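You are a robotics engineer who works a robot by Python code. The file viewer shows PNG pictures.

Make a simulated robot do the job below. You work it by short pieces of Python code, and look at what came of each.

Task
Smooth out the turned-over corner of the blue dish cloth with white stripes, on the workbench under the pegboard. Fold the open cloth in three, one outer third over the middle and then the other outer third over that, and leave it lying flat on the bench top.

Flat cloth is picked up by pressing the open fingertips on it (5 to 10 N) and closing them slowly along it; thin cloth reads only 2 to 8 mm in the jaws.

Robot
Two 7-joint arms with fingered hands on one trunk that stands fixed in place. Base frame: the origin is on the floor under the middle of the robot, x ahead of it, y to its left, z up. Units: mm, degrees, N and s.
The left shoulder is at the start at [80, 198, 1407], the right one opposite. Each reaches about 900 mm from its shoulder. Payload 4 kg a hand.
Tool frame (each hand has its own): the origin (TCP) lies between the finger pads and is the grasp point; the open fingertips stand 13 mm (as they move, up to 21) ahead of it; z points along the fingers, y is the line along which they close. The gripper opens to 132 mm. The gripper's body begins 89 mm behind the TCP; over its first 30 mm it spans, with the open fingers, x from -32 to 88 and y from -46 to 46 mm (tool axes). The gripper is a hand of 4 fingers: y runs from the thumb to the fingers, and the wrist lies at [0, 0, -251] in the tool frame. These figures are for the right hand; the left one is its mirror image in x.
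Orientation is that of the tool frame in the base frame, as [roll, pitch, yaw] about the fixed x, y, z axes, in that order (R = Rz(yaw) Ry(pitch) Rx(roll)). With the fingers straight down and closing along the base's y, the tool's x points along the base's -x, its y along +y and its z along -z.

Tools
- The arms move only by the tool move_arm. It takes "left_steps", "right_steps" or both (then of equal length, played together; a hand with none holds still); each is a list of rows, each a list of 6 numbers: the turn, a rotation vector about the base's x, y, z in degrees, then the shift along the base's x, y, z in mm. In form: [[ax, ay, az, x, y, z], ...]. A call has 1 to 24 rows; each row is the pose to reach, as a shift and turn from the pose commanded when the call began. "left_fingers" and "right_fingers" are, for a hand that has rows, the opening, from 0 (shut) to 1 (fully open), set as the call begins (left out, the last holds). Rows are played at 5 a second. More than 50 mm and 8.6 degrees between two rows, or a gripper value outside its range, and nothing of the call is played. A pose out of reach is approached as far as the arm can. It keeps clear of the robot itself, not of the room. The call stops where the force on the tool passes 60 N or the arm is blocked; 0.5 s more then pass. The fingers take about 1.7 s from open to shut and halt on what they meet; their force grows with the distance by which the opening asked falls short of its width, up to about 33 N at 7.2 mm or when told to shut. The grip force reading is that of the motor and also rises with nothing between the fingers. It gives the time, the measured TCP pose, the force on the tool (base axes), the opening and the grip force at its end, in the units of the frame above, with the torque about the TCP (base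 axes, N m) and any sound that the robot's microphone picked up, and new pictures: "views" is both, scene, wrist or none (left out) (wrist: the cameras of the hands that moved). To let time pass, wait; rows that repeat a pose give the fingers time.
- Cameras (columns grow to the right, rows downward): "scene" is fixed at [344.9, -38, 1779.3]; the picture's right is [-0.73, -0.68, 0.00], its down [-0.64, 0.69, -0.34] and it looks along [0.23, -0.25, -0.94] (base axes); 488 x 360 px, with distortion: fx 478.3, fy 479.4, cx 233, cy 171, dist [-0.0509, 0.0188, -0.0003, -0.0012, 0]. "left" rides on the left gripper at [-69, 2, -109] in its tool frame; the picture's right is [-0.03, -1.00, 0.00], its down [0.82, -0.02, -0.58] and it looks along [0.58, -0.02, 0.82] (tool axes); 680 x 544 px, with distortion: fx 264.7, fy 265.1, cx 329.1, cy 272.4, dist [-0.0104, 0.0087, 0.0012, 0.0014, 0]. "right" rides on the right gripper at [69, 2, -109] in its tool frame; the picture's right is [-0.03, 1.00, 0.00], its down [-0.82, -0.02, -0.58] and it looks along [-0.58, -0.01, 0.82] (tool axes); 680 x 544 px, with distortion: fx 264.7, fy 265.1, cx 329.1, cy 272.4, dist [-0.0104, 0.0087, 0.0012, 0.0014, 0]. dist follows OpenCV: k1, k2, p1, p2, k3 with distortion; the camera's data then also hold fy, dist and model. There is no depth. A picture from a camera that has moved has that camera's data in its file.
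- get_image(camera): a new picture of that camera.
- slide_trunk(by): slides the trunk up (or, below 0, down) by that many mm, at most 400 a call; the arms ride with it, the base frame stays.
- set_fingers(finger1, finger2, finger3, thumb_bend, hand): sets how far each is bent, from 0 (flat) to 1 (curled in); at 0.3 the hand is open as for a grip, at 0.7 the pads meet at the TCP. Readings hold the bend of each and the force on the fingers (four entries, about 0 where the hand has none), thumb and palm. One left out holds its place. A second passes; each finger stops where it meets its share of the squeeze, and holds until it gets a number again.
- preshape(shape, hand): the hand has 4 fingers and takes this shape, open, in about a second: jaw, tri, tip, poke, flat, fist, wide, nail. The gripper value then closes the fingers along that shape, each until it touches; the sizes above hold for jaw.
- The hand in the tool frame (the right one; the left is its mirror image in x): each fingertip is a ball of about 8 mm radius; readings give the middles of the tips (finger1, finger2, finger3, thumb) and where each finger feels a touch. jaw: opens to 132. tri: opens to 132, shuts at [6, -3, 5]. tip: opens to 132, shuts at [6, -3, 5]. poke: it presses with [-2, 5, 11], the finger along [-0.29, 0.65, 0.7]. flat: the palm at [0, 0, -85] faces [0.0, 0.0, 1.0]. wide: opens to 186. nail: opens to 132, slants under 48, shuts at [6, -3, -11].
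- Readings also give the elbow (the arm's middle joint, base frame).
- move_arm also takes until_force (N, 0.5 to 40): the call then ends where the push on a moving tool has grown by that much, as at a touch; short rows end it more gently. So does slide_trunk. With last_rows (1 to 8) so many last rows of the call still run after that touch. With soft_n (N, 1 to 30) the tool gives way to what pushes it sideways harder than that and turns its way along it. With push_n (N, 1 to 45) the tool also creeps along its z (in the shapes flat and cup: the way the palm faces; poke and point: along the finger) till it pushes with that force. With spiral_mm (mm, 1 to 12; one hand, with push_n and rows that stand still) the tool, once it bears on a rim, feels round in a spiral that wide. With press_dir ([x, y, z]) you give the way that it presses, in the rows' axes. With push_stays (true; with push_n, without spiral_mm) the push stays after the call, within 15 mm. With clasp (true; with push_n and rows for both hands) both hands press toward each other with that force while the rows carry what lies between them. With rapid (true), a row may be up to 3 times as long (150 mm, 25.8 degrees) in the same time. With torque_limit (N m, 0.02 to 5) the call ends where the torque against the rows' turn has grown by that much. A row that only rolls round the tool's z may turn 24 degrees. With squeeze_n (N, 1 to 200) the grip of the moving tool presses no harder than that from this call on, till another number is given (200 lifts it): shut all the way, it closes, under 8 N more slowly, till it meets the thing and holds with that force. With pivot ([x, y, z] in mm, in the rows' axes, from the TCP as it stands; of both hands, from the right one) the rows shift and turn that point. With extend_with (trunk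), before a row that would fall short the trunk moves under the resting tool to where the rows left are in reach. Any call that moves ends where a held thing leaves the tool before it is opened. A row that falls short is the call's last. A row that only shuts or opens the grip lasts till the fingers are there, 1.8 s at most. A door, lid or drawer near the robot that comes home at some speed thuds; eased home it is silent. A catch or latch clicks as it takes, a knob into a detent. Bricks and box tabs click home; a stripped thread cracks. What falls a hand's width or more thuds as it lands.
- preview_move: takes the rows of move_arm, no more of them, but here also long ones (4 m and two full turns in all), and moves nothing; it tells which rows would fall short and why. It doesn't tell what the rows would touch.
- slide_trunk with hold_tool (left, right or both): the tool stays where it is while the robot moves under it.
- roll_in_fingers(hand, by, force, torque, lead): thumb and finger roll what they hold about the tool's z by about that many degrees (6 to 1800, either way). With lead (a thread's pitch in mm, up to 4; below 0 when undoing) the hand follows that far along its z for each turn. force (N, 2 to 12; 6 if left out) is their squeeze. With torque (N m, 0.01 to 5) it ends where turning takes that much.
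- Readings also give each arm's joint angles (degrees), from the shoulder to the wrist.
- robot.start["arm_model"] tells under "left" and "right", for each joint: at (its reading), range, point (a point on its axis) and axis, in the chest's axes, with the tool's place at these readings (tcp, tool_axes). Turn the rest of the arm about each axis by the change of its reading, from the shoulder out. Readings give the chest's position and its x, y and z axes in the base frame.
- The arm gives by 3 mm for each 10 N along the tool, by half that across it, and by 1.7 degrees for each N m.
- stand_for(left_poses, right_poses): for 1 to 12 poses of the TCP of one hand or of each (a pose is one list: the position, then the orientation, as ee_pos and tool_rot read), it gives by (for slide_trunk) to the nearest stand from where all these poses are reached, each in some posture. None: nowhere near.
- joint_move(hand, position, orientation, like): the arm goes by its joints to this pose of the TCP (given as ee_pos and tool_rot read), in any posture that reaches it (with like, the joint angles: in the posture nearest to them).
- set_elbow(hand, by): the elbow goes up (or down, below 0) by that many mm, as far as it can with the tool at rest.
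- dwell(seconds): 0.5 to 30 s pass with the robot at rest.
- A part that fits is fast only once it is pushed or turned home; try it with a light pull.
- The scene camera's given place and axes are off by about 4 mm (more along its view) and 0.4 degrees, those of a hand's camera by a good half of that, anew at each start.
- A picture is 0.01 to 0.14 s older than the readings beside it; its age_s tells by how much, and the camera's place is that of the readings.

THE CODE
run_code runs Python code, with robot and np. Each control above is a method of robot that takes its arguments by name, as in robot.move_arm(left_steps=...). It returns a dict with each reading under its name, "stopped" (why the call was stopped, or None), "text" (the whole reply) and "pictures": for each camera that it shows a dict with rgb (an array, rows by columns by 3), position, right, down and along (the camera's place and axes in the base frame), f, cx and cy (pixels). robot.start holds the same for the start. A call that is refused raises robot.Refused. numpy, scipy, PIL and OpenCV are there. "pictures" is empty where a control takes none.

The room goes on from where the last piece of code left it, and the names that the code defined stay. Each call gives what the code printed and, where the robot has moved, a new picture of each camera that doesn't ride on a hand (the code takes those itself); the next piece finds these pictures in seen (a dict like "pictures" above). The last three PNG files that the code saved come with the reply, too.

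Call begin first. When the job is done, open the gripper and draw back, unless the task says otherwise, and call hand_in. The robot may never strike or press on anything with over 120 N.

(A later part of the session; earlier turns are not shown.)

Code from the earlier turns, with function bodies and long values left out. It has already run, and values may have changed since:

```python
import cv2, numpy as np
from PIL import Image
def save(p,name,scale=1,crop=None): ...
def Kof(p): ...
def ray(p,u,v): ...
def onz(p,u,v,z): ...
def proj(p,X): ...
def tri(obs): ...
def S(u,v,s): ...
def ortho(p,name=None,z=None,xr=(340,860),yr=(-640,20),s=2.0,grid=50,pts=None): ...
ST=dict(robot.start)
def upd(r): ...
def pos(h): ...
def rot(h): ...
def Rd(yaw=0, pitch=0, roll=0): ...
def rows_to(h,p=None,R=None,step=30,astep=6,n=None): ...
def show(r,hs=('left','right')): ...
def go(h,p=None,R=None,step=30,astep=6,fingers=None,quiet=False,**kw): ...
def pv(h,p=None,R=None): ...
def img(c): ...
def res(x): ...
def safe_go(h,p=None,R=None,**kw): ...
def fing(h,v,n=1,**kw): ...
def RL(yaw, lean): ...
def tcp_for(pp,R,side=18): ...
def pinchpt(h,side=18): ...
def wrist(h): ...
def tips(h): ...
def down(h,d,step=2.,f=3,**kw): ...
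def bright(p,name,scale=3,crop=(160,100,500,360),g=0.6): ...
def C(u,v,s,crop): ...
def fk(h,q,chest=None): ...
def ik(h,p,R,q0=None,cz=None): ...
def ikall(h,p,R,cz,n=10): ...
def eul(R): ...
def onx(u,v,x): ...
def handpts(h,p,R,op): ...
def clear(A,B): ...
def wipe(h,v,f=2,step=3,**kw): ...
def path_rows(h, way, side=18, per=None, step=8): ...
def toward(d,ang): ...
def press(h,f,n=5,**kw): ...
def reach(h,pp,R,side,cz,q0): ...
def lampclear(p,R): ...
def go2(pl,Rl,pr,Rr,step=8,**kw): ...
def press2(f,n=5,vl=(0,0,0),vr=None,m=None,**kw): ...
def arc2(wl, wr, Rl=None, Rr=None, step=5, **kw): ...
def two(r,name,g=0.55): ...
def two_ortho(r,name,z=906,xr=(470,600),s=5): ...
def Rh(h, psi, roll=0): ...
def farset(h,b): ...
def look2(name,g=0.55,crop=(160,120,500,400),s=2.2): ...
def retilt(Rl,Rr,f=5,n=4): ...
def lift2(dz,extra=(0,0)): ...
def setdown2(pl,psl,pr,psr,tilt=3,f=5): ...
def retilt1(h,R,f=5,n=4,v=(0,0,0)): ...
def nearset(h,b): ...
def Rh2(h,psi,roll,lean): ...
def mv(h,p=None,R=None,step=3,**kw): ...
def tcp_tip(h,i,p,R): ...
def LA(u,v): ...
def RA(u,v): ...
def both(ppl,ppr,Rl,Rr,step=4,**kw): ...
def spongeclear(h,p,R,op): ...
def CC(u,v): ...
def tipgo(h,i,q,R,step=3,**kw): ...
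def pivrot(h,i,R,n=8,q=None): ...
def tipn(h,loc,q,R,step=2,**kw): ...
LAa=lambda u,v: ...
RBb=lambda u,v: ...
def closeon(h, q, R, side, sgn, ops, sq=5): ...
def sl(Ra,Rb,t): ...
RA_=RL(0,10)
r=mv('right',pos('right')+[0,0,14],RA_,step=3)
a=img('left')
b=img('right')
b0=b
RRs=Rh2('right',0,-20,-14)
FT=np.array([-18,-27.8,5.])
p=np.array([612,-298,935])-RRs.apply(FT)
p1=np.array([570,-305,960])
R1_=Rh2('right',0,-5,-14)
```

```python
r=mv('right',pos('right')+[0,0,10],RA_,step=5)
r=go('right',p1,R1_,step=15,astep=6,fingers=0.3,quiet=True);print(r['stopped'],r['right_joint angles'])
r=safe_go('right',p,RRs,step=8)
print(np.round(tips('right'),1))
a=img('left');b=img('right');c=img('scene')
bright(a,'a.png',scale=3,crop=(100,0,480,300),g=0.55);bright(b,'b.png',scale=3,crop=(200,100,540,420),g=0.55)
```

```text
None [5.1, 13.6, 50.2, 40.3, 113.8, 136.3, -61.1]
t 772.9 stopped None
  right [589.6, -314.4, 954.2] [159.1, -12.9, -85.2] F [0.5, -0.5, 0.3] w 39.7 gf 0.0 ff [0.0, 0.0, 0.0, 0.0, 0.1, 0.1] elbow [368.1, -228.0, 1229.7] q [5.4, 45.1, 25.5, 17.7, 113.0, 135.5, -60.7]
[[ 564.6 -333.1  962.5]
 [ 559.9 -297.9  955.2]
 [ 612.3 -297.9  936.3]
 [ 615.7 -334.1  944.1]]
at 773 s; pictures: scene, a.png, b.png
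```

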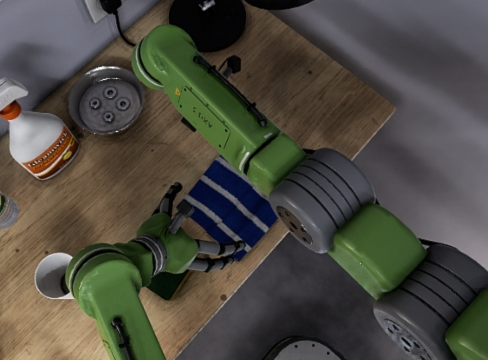

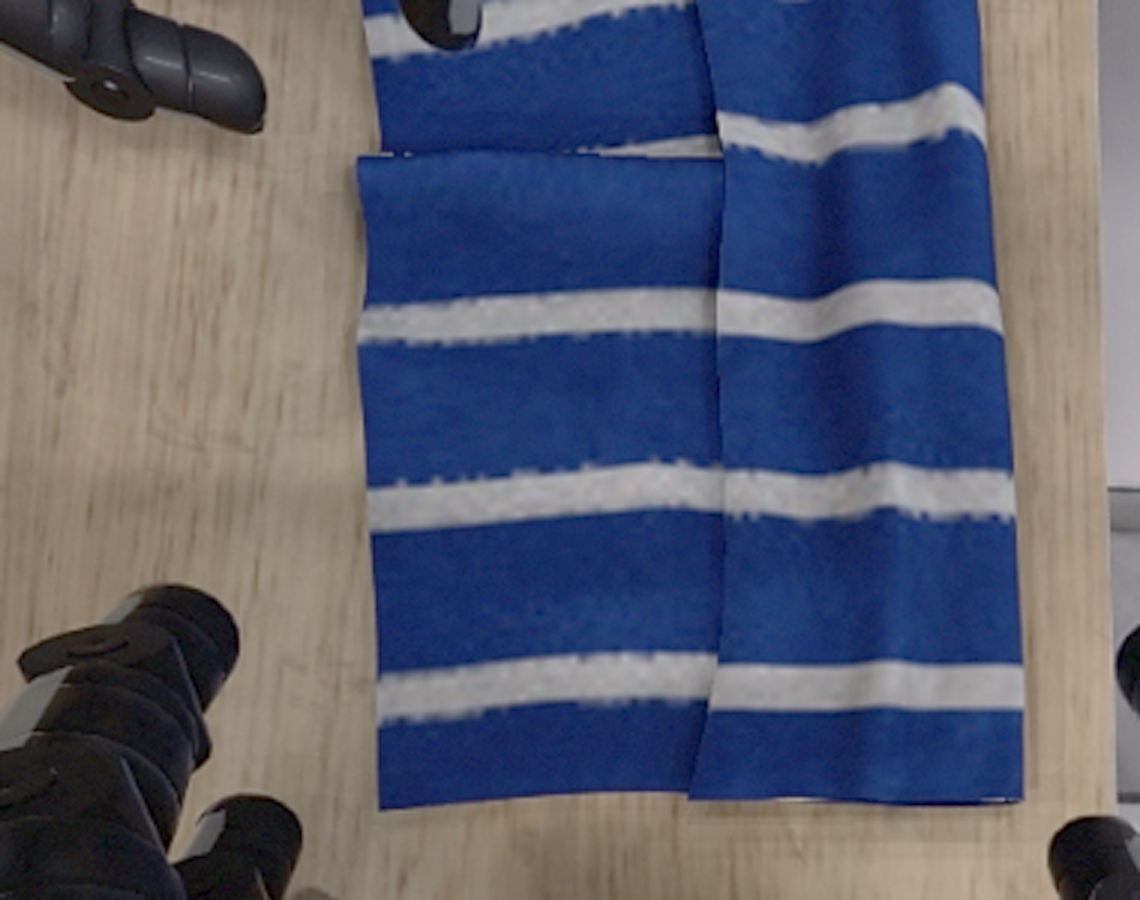

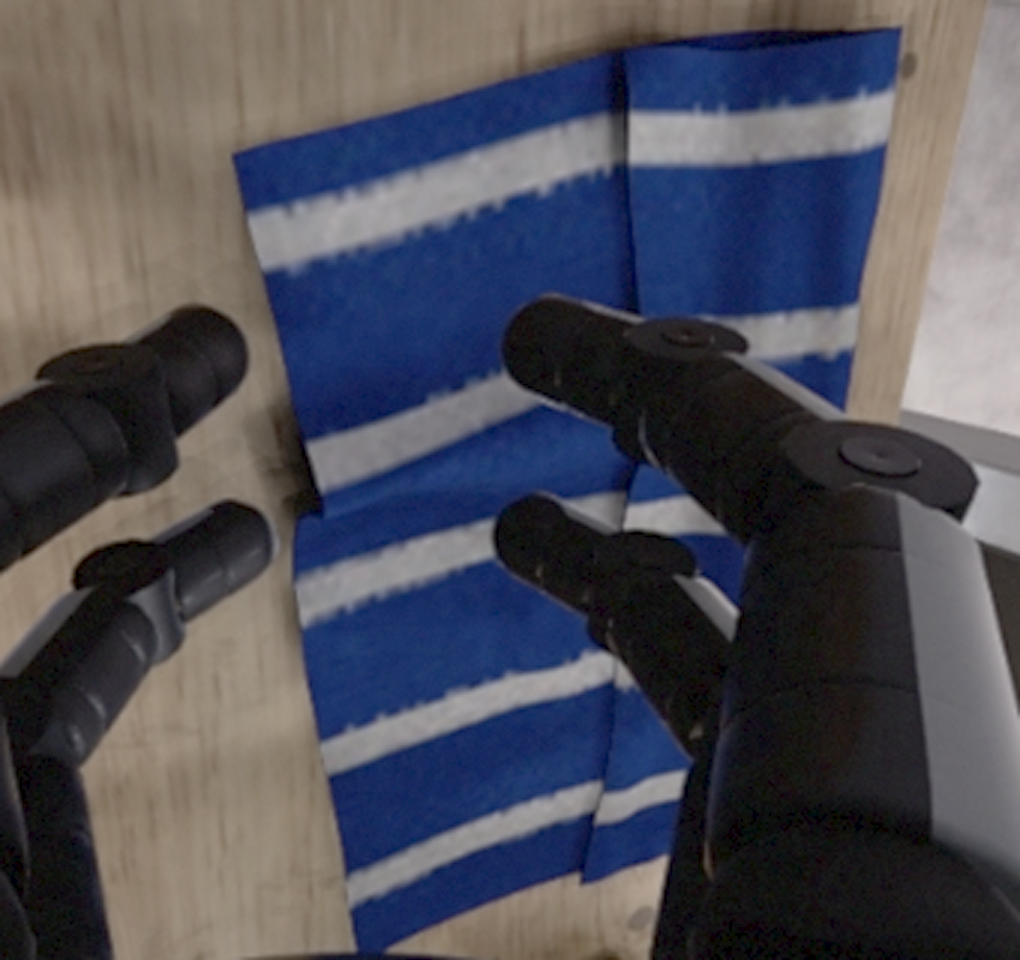

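```python
B0=lambda u,v:(40+u/2,v/2);B1=lambda u,v:(200+u/3,100+v/3);A1=lambda u,v:(100+u/3,v/3)
print(tri([(b0,*B0(572,443)),(b,*B1(324,512)),(a,*A1(357,158))]))
for p1_,p2_ in [((561,440),(322,494)),((528,424),(305,443)),((590,430),(300,518)),((655,417),(294,577)),((697,419),(301,625))]:
    X,e=tri([(b0,*B0(*p1_)),(b,*B1(*p2_))]);print(np.round(X,1),np.round(e,1))
print(onz(b,*B1(234,155),902),onz(a,*A1(380,808),902))
```

```text
(array([ 590.70601925, -297.87276047,  922.61258501]), [2.232227022727852, 1.1858171805645648, 1.5805817411887506])
[ 590.  -300.5  919.3] [1.1 1.1]
[ 590.7 -309.4  910.5] [1.3 1.3]
[ 593.  -292.8  910.7] [1.4 1.4]
[ 594.  -274.8  903.2] [0.9 0.9]
[ 593.6 -263.3  905.5] [1.1 1.1]
[ 599.62304406 -364.97016413  902.        ] [ 586.7804168  -141.56836647  902.        ]
at 773 s; pictures: none, as the robot has not moved
```

```python
tipn('right',FT,[607,-300,915],RRs,step=4)
r=down('right',8,step=0.8,f=1.2);print(r['stopped'],np.round(tips('right'),1),r['right_ft_force'],r['right_finger forces'])
zc=tips('right')[2][2]
tipn('right',FT,[606,-300,zc+1.2],RRs,step=1)
b=img('right');a=img('left')
bright(a,'a.png',scale=5,crop=(140,0,340,160),g=0.55);bright(b,'b.png',scale=5,crop=(220,180,420,340),g=0.55)
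```

```text
[ 605.1 -299.3  915.3] [0.6, 0.3, 0.2] [0.1, 0.0, 0.1, 0.0, 0.0, 0.0]
stopped in row 10 (right hand): the force on the tool changed by as much as was asked; the commanded pose now lies on the row's line, as far along as the tool got [[ 556.8 -334.9  936.3]
 [ 551.8 -299.8  928.8]
 [ 604.2 -299.3  910.1]
 [ 607.9 -335.5  918.1]] [-0.8, 0.8, 0.2] [0.0, 0.0, 0.2, 0.1, 0.0, 0.0]
[ 607.3 -300.   911.7] [0.1, -0.2, 0.7] [0.0, 0.1, 0.1, 0.0, 0.0, 0.0]
at 778 s; pictures: scene, a.png, b.png
```

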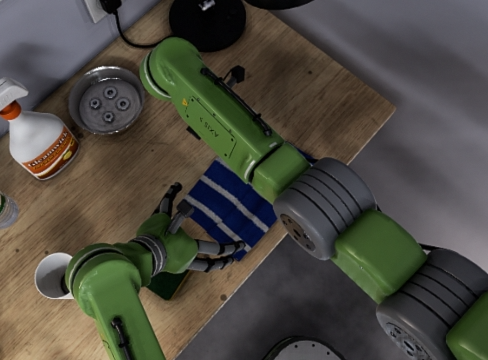

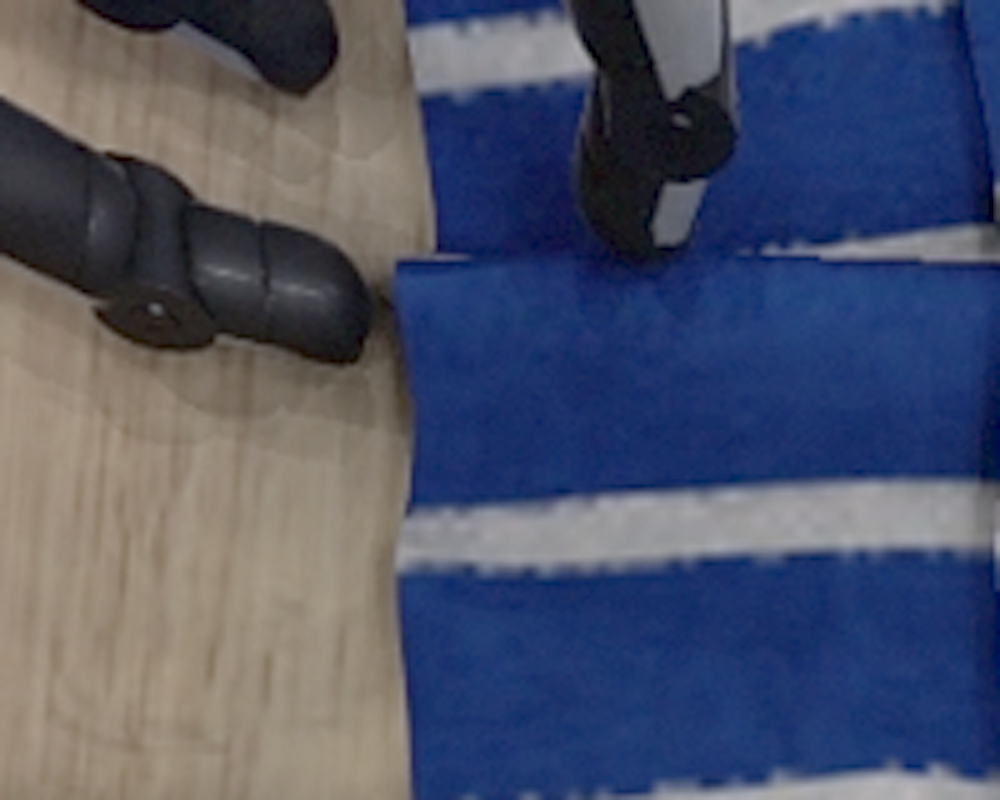

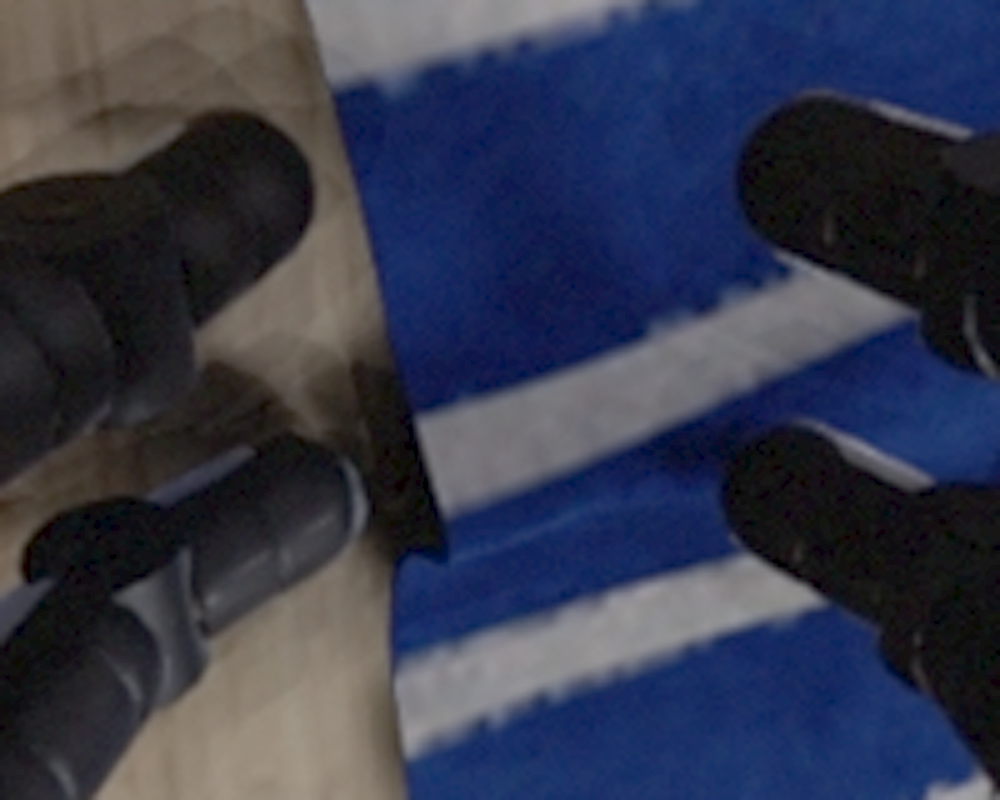

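```python
tipn('right',FT,[594,-300.5,910],RRs,step=1.5)
i1=[img('left')['rgb'][0:160,140:340]];i2=[img('right')['rgb'][180:340,220:420]]
tipn('right',FT,[579,-300.5,910],RRs,step=1.5)
i1.append(img('left')['rgb'][0:160,140:340]);i2.append(img('right')['rgb'][180:340,220:420])
im=cv2.resize(np.vstack([np.hstack(i1),np.hstack(i2)]),None,fx=3.6,fy=3.6,interpolation=cv2.INTER_CUBIC)
Image.fromarray((255*(im/255.)**0.55).astype(np.uint8)).save('a.png')
```

```text
[ 595.5 -301.1  908.4] [1.3, -0.8, 1.9] [0.0, 0.0, 1.8, 0.0, 0.0, 0.0]
[ 576.7 -300.2  912. ] [0.3, 0.0, 0.4] [0.0, 0.0, 0.0, 0.0, 0.0, 0.0]
at 783 s; pictures: scene, a.png
```

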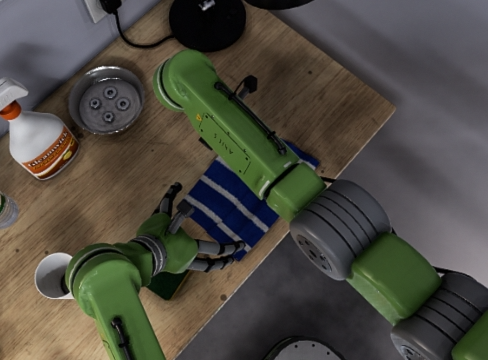

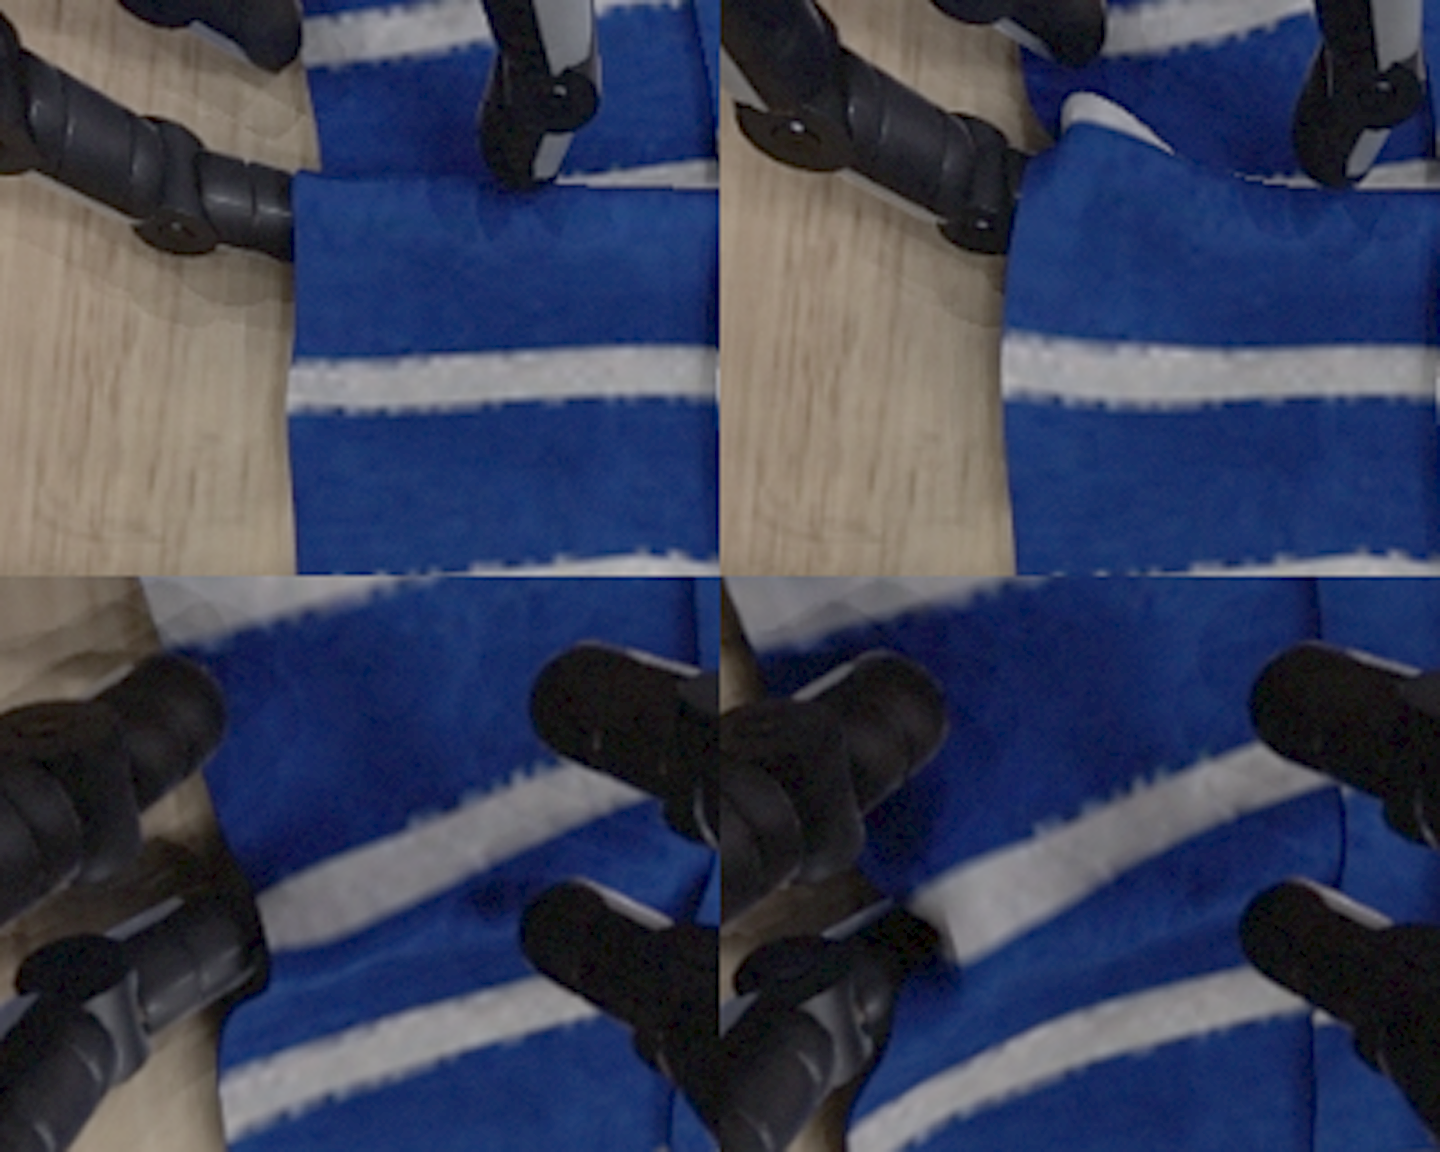

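```python
r=upd(robot.set_fingers(hand='right',thumb_bend=0.72))
print(np.round(tips('right'),1))
tipn('right',FT,[579,-315,910.5],RRs,step=2)
i1=[img('left')['rgb'][0:160,140:340]];i2=[img('right')['rgb'][160:320,220:420]]
tipn('right',FT,[580,-330,910.5],RRs,step=2)
i1.append(img('left')['rgb'][0:160,140:340]);i2.append(img('right')['rgb'][160:320,220:420])
im=cv2.resize(np.vstack([np.hstack(i1),np.hstack(i2)]),None,fx=3.6,fy=3.6,interpolation=cv2.INTER_CUBIC)
Image.fromarray((255*(im/255.)**0.55).astype(np.uint8)).save('a.png')
print(lampclear(pos('right'),RRs))
```

```text
[[ 528.2 -335.5  937.6]
 [ 523.5 -300.3  930.1]
 [ 575.9 -301.   911.3]
 [ 557.2 -336.1  927.9]]
[ 579.7 -313.9  910.5] [0.0, 0.2, 0.8] [0.0, 0.0, 0.0, 0.0, 0.0, 0.1]
[ 581.  -331.2  910.3] [-0.1, 0.2, -0.8] [0.0, 0.1, 0.0, 0.0, 0.0, 0.0]
62
at 788 s; pictures: scene, a.png
```

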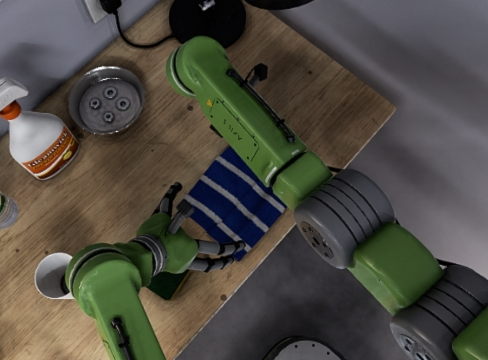

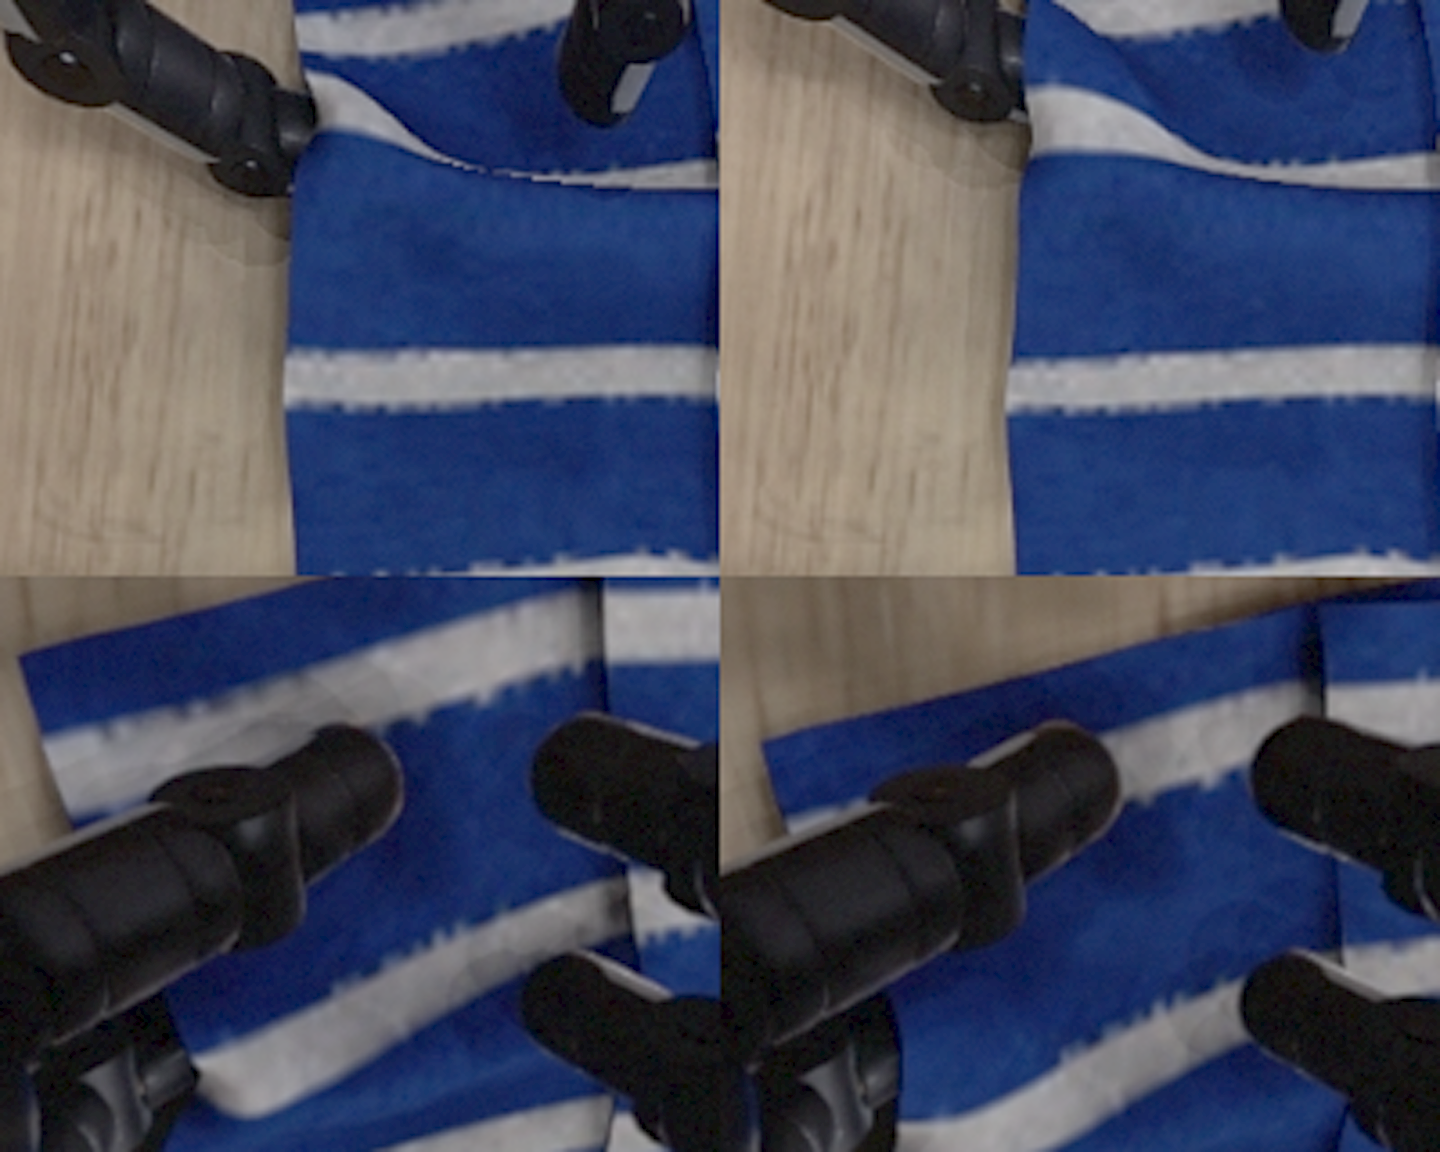

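```python
b=img('right');cn=onz(b,232,206,902);print(cn)
q=np.array([583,cn[1]+14,910.5]);print(q,lampclear(q-RRs.apply(FT),RRs))
tipn('right',FT,q,RRs,step=2)
b=img('right');bright(b,'b.png',scale=5,crop=(200,160,420,340),g=0.55)
c=img('scene')
a=img('left');bright(a,'a.png',scale=3,crop=(100,0,480,300),g=0.55)
```

```text
[ 598.21132655 -372.17025005  902.        ]
[ 583.         -358.17025005  910.5       ] 41
[ 582.9 -358.2  910.1] [-0.5, -0.3, -0.2] [0.0, 0.0, 0.0, 0.1, 0.0, 0.0]
at 791 s; pictures: scene, b.png, a.png
```

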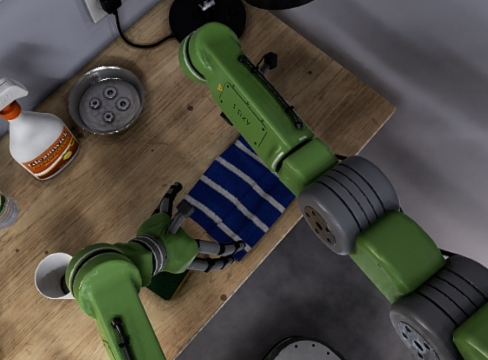

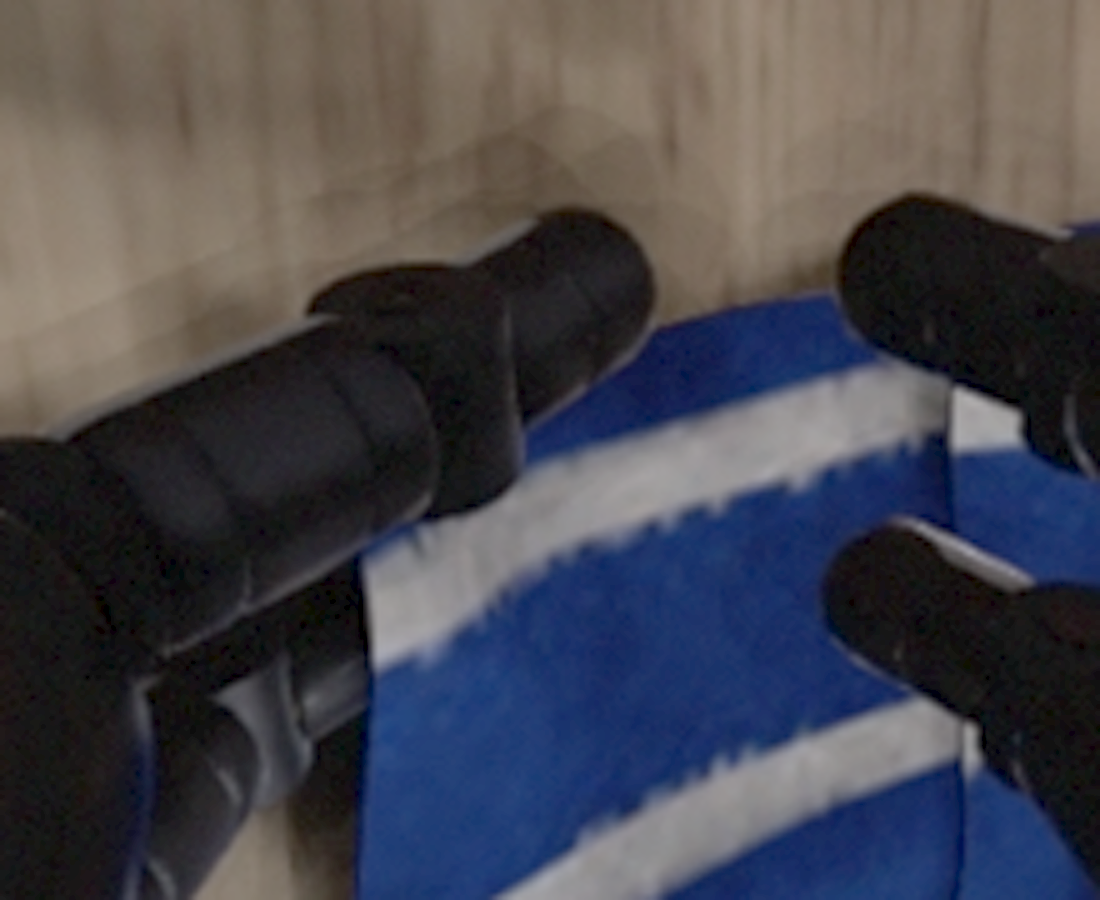

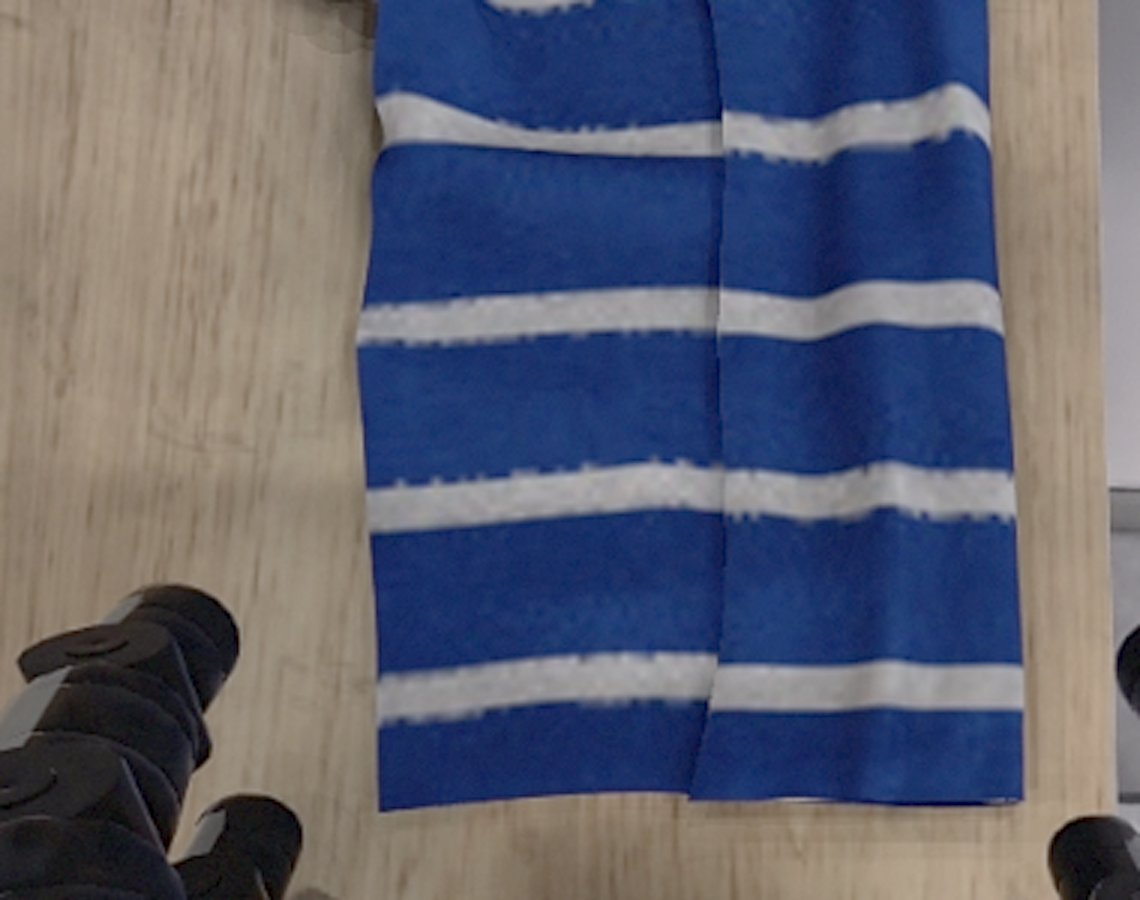

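```python
tipn('right',FT,[585,-363,913],RRs,step=1.5)
r=closeon('right',[586,-363,914],RRs,-18,-1,[0.24,0.18,0.12,0.06,0.0])
b=img('right');bright(b,'b.png',scale=5,crop=(220,160,440,380),g=0.55)
a=img('left');bright(a,'a.png',scale=3,crop=(100,0,480,300),g=0.55)
print(r['right_finger forces'],r['right_gripper_force'])
```

```text
[ 583.2 -363.5  914. ] [0.6, -0.5, -1.2] [0.0, 0.1, 0.1, 0.0, 0.1, 0.0]
0.24 None [[540.5, -361.9, 930.6], [585.1, -362.0, 913.4]] 31.6
0.18 None [[550.0, -362.0, 927.4], [584.3, -362.3, 914.7]] 25.4
0.12 None [[558.9, -364.1, 925.9], [587.0, -365.0, 915.7]] 16.2
0.06 None [[565.9, -360.8, 920.0], [585.2, -361.7, 914.5]] 10.5
0.0 None [[569.1, -364.2, 918.0], [584.8, -365.0, 912.3]] 0.1
[0.1, 0.0, 0.0, 0.0, 0.0, 0.0] 4.7
at 799 s; pictures: scene, b.png, a.png
```

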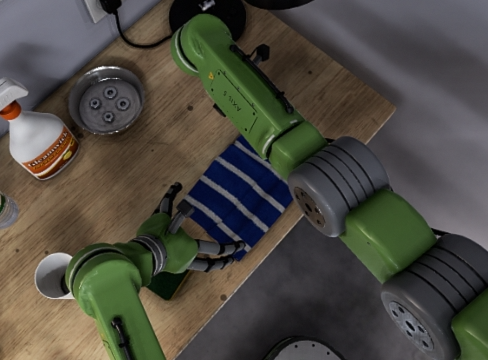

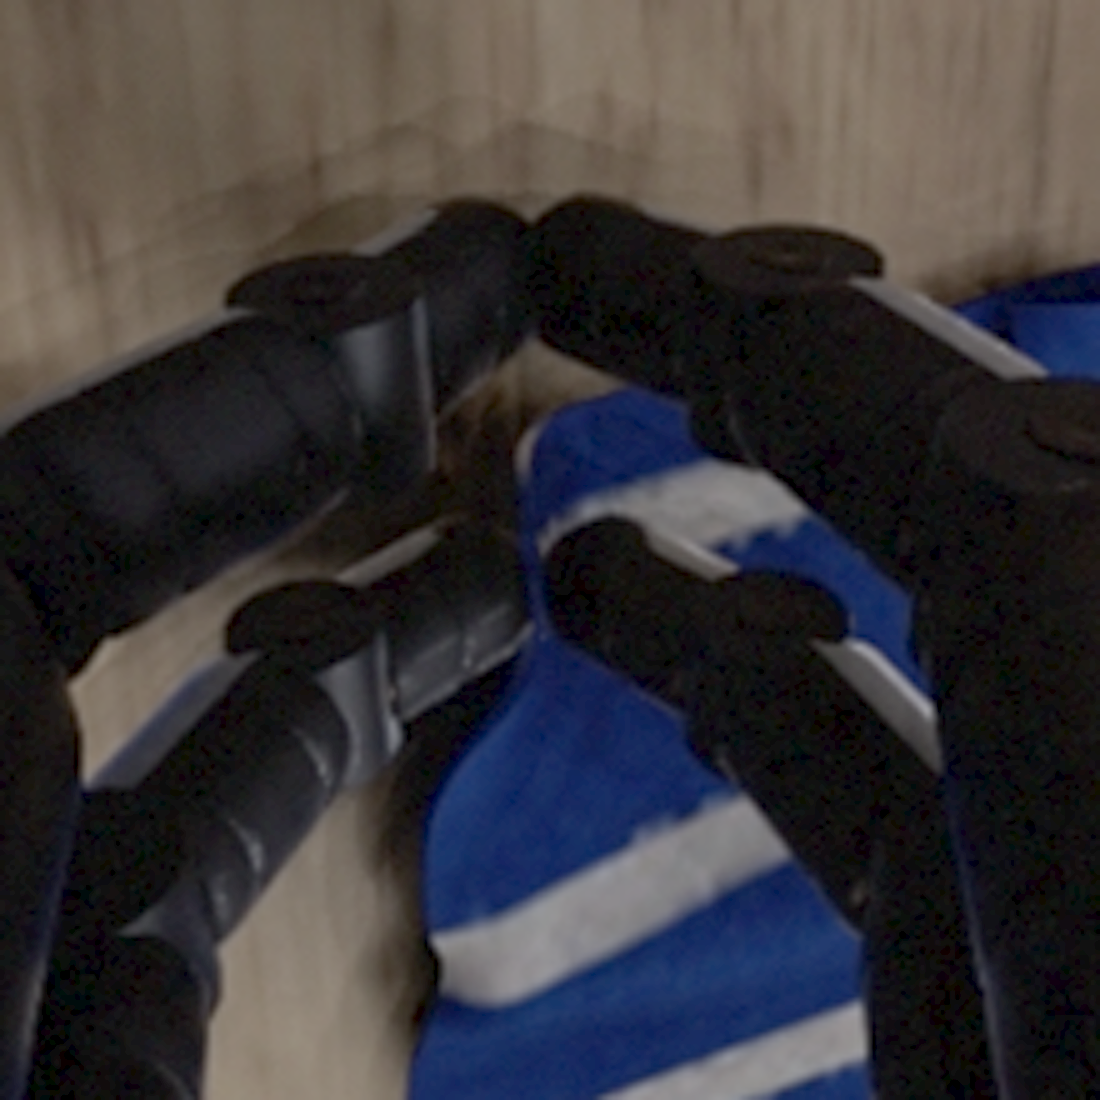

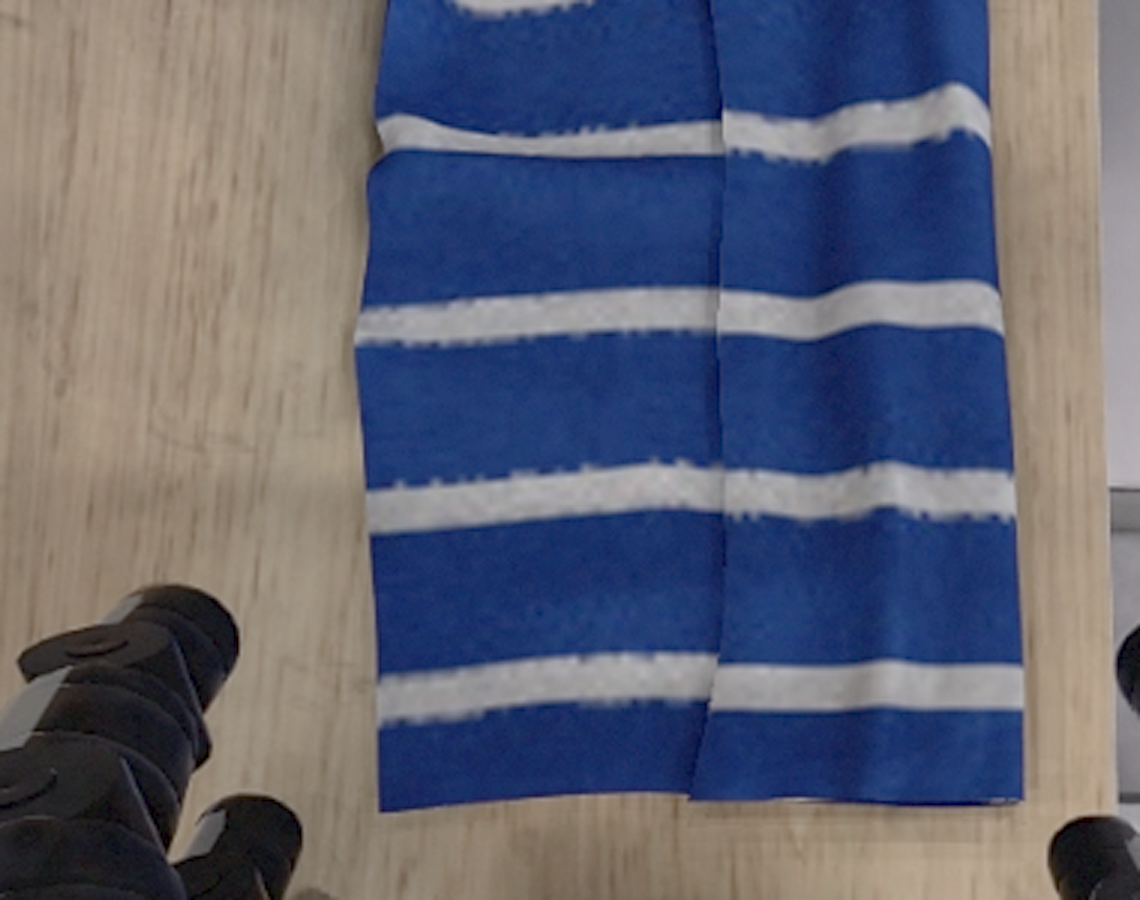

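```python
RR=Rh2('right',0,2,-12)
Ra=rot('right')
W=[([572,-370,932],.4),([550,-374,958],1)]
for q,t in W: print(lampclear(tcp_for(q,sl(Ra,RR,t),-18),sl(Ra,RR,t)))
for q,t in W:
    r=mv('right',tcp_for(q,sl(Ra,RR,t),-18),sl(Ra,RR,t),step=4)
    print(pinchpt('right',-18),r['right_ft_force'],r['right_joint angles'])
RLv=Rh2('left',0,-8,46)
r=safe_go('left',[545,-190,965],RLv,step=8,fingers=0.3,squeeze_n=15) if False else go('left',[545,-190,965],RLv,step=8,fingers=0.3,quiet=True)
a=img('left');b=img('right');c=img('scene')
bright(a,'a.png',scale=3,crop=(160,0,540,340),g=0.55);bright(b,'b.png',scale=3,crop=(200,160,540,460),g=0.55)
bright(c,'c.png',scale=5,crop=(140,90,340,290),g=0.55)
print(ST['left_joint angles'],ST['right_gripper_force'])
```

```text
17
22
[ 572.839291   -370.54411498  932.44647364] [-0.4, -0.4, 0.0] [13.5, 27.8, 37.0, 32.0, 116.6, 130.5, -65.1]
[ 550.12792225 -374.21939704  958.6990656 ] [0.0, -0.1, 0.7] [17.0, 6.4, 51.6, 51.7, 121.2, 131.0, -67.6]
[-22.7, 22.0, 35.3, 36.6, 75.5, -98.7, 54.4] 5.0
at 808 s; pictures: scene, a.png, b.png, c.png
```

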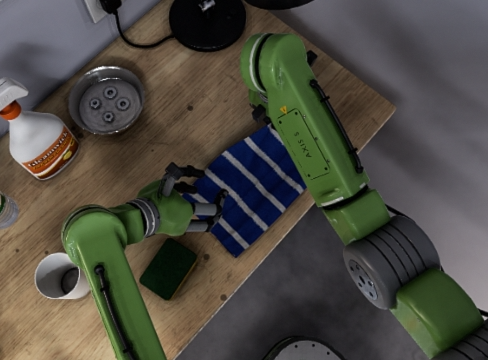

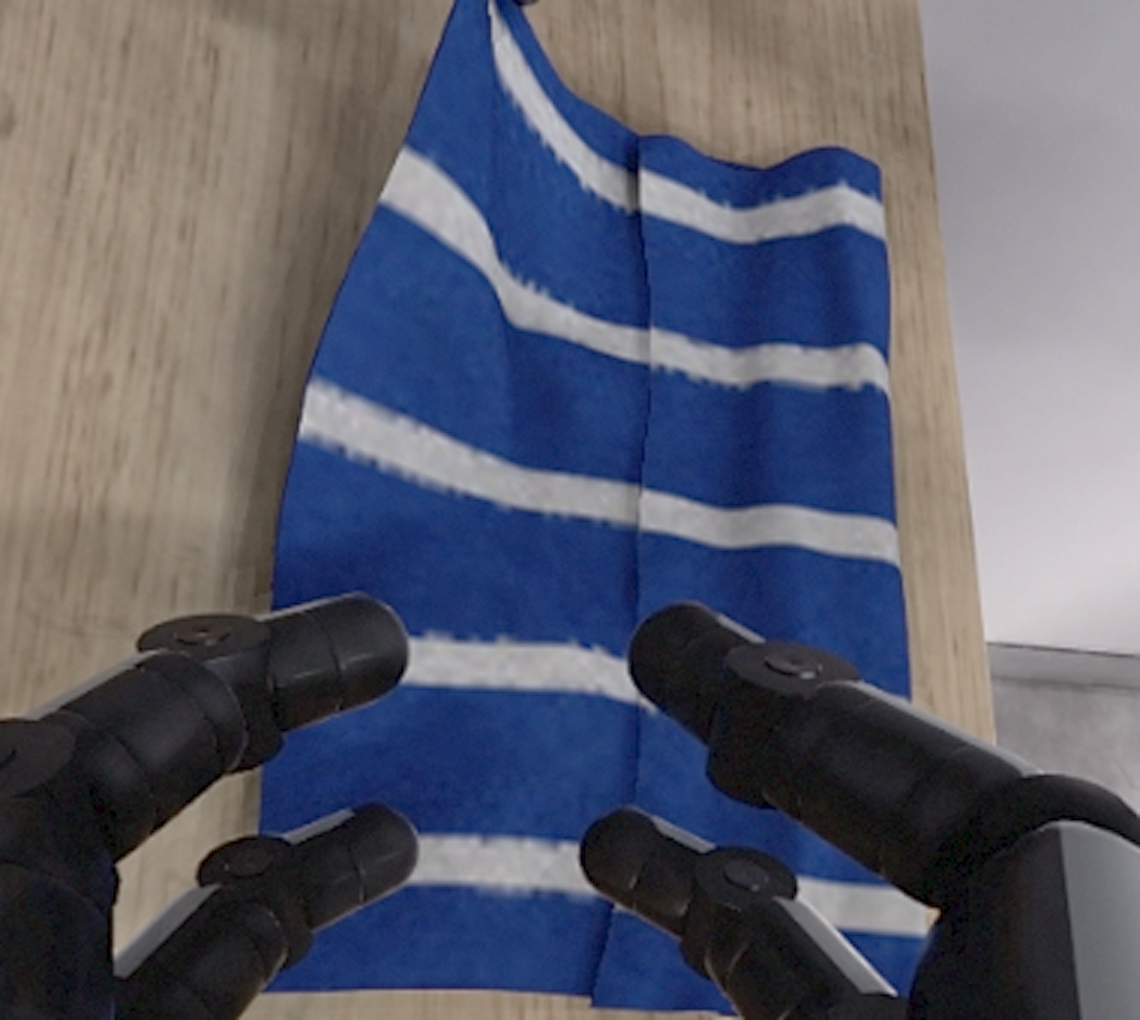

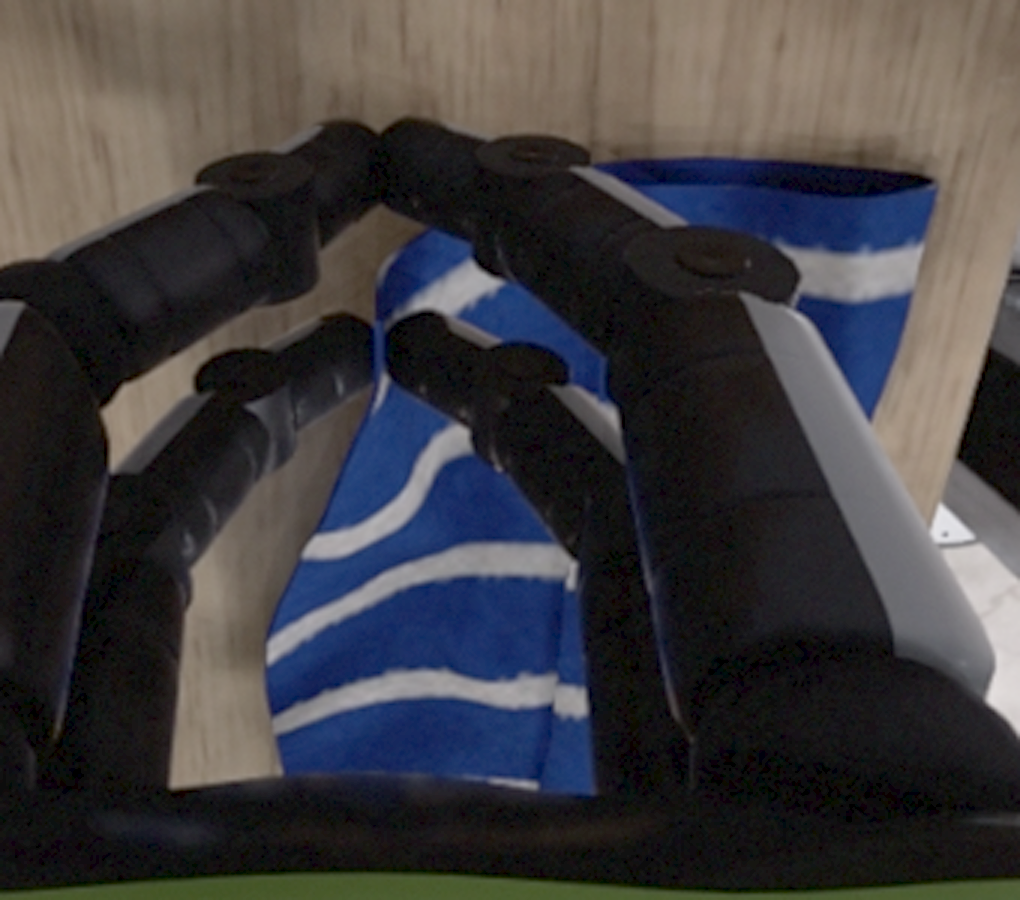

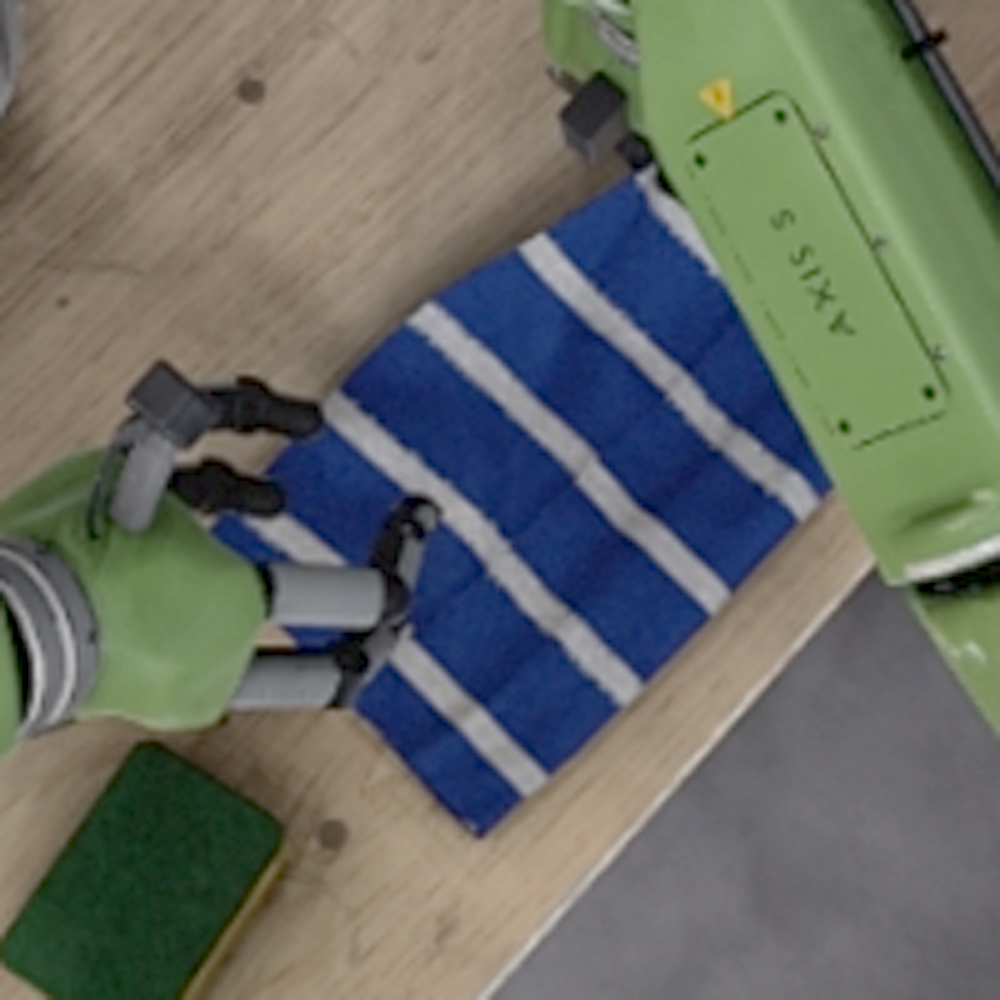

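```python
A2=lambda u,v:(160+u/3,v/3);B2=lambda u,v:(200+u/3,160+v/3)
for p1_,p2_ in [((403,147),(313,533)),((379,202),(302,558)),((312,376),(268,637)),((298,438),(266,664))]:
    X,e=tri([(a,*A2(*p1_)),(b,*B2(*p2_))]);print(np.round(X,1),np.round(e,1))
print(onz(b,*B2(272,718),906),onz(b,*B2(277,735),905),onz(a,*A2(273,600),906),onz(a,*A2(260,800),903))
FL=np.array([18,27.8,5.])
for roll,lean in ((-8,46),(-14,46),(-8,38)):
  R_=Rh2('left',0,roll,lean)
  for q in ([596,-268,912],[570,-268,912]):
    p=np.array(q)-R_.apply(FL)
    t=robot.preview_move(left_steps=rows_to('left',p,R_,20,8))['text']
    print(roll,lean,q,t[:160].replace('\n',' '),round(clear(handpts('left',p,R_,0.3),handpts('right',pos('right'),rot('right'),0))))
```

```text
[ 568.5 -329.7  948.4] [0.3 0.3]
[ 572.6 -319.6  944.1] [0.1 0.1]
[ 585.5 -284.9  932.4] [0.1 0.1]
[ 587.9 -272.   928.8] [0.2 0.2]
[ 593.94496002 -225.83792875  906.        ] [ 593.2329976  -217.15478922  905.        ] [ 594.19405086 -244.31971117  906.        ] [ 594.25798107 -196.2317623   903.        ]
-8 46 [596, -268, 912] every row is in reach left fingertips at the last pose, as now bent (base frame): [[599.0, -293.0, 939.0], [595.0, -268.0, 913.0], [541.0, -268.0, 920.0], [544. 59
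-8 46 [570, -268, 912] every row is in reach left fingertips at the last pose, as now bent (base frame): [[573.0, -293.0, 939.0], [569.0, -268.0, 913.0], [515.0, -268.0, 920.0], [518. 53
-14 46 [596, -268, 912] left hand would fall short: row 5 (row 5: the arm is stretched; short by 18.0 mm and 1.0 degrees; the last pose is in reach with the trunk moved by -50.0 mm; wi 62
-14 46 [570, -268, 912] every row is in reach left fingertips at the last pose, as now bent (base frame): [[575.0, -293.0, 938.0], [569.0, -268.0, 913.0], [516.0, -268.0, 926.0], [522. 56
-8 38 [596, -268, 912] left hand would fall short: row 5 (row 5: the arm is stretched; short by 8.0 mm and 1.0 degrees; the last pose is in reach with the trunk moved by -50.0 mm; wit 41
-8 38 [570, -268, 912] every row is in reach left fingertips at the last pose, as now bent (base frame): [[572.0, -296.0, 935.0], [569.0, -268.0, 913.0], [515.0, -268.0, 920.0], [518. 34
at 812 s; pictures: scene
```

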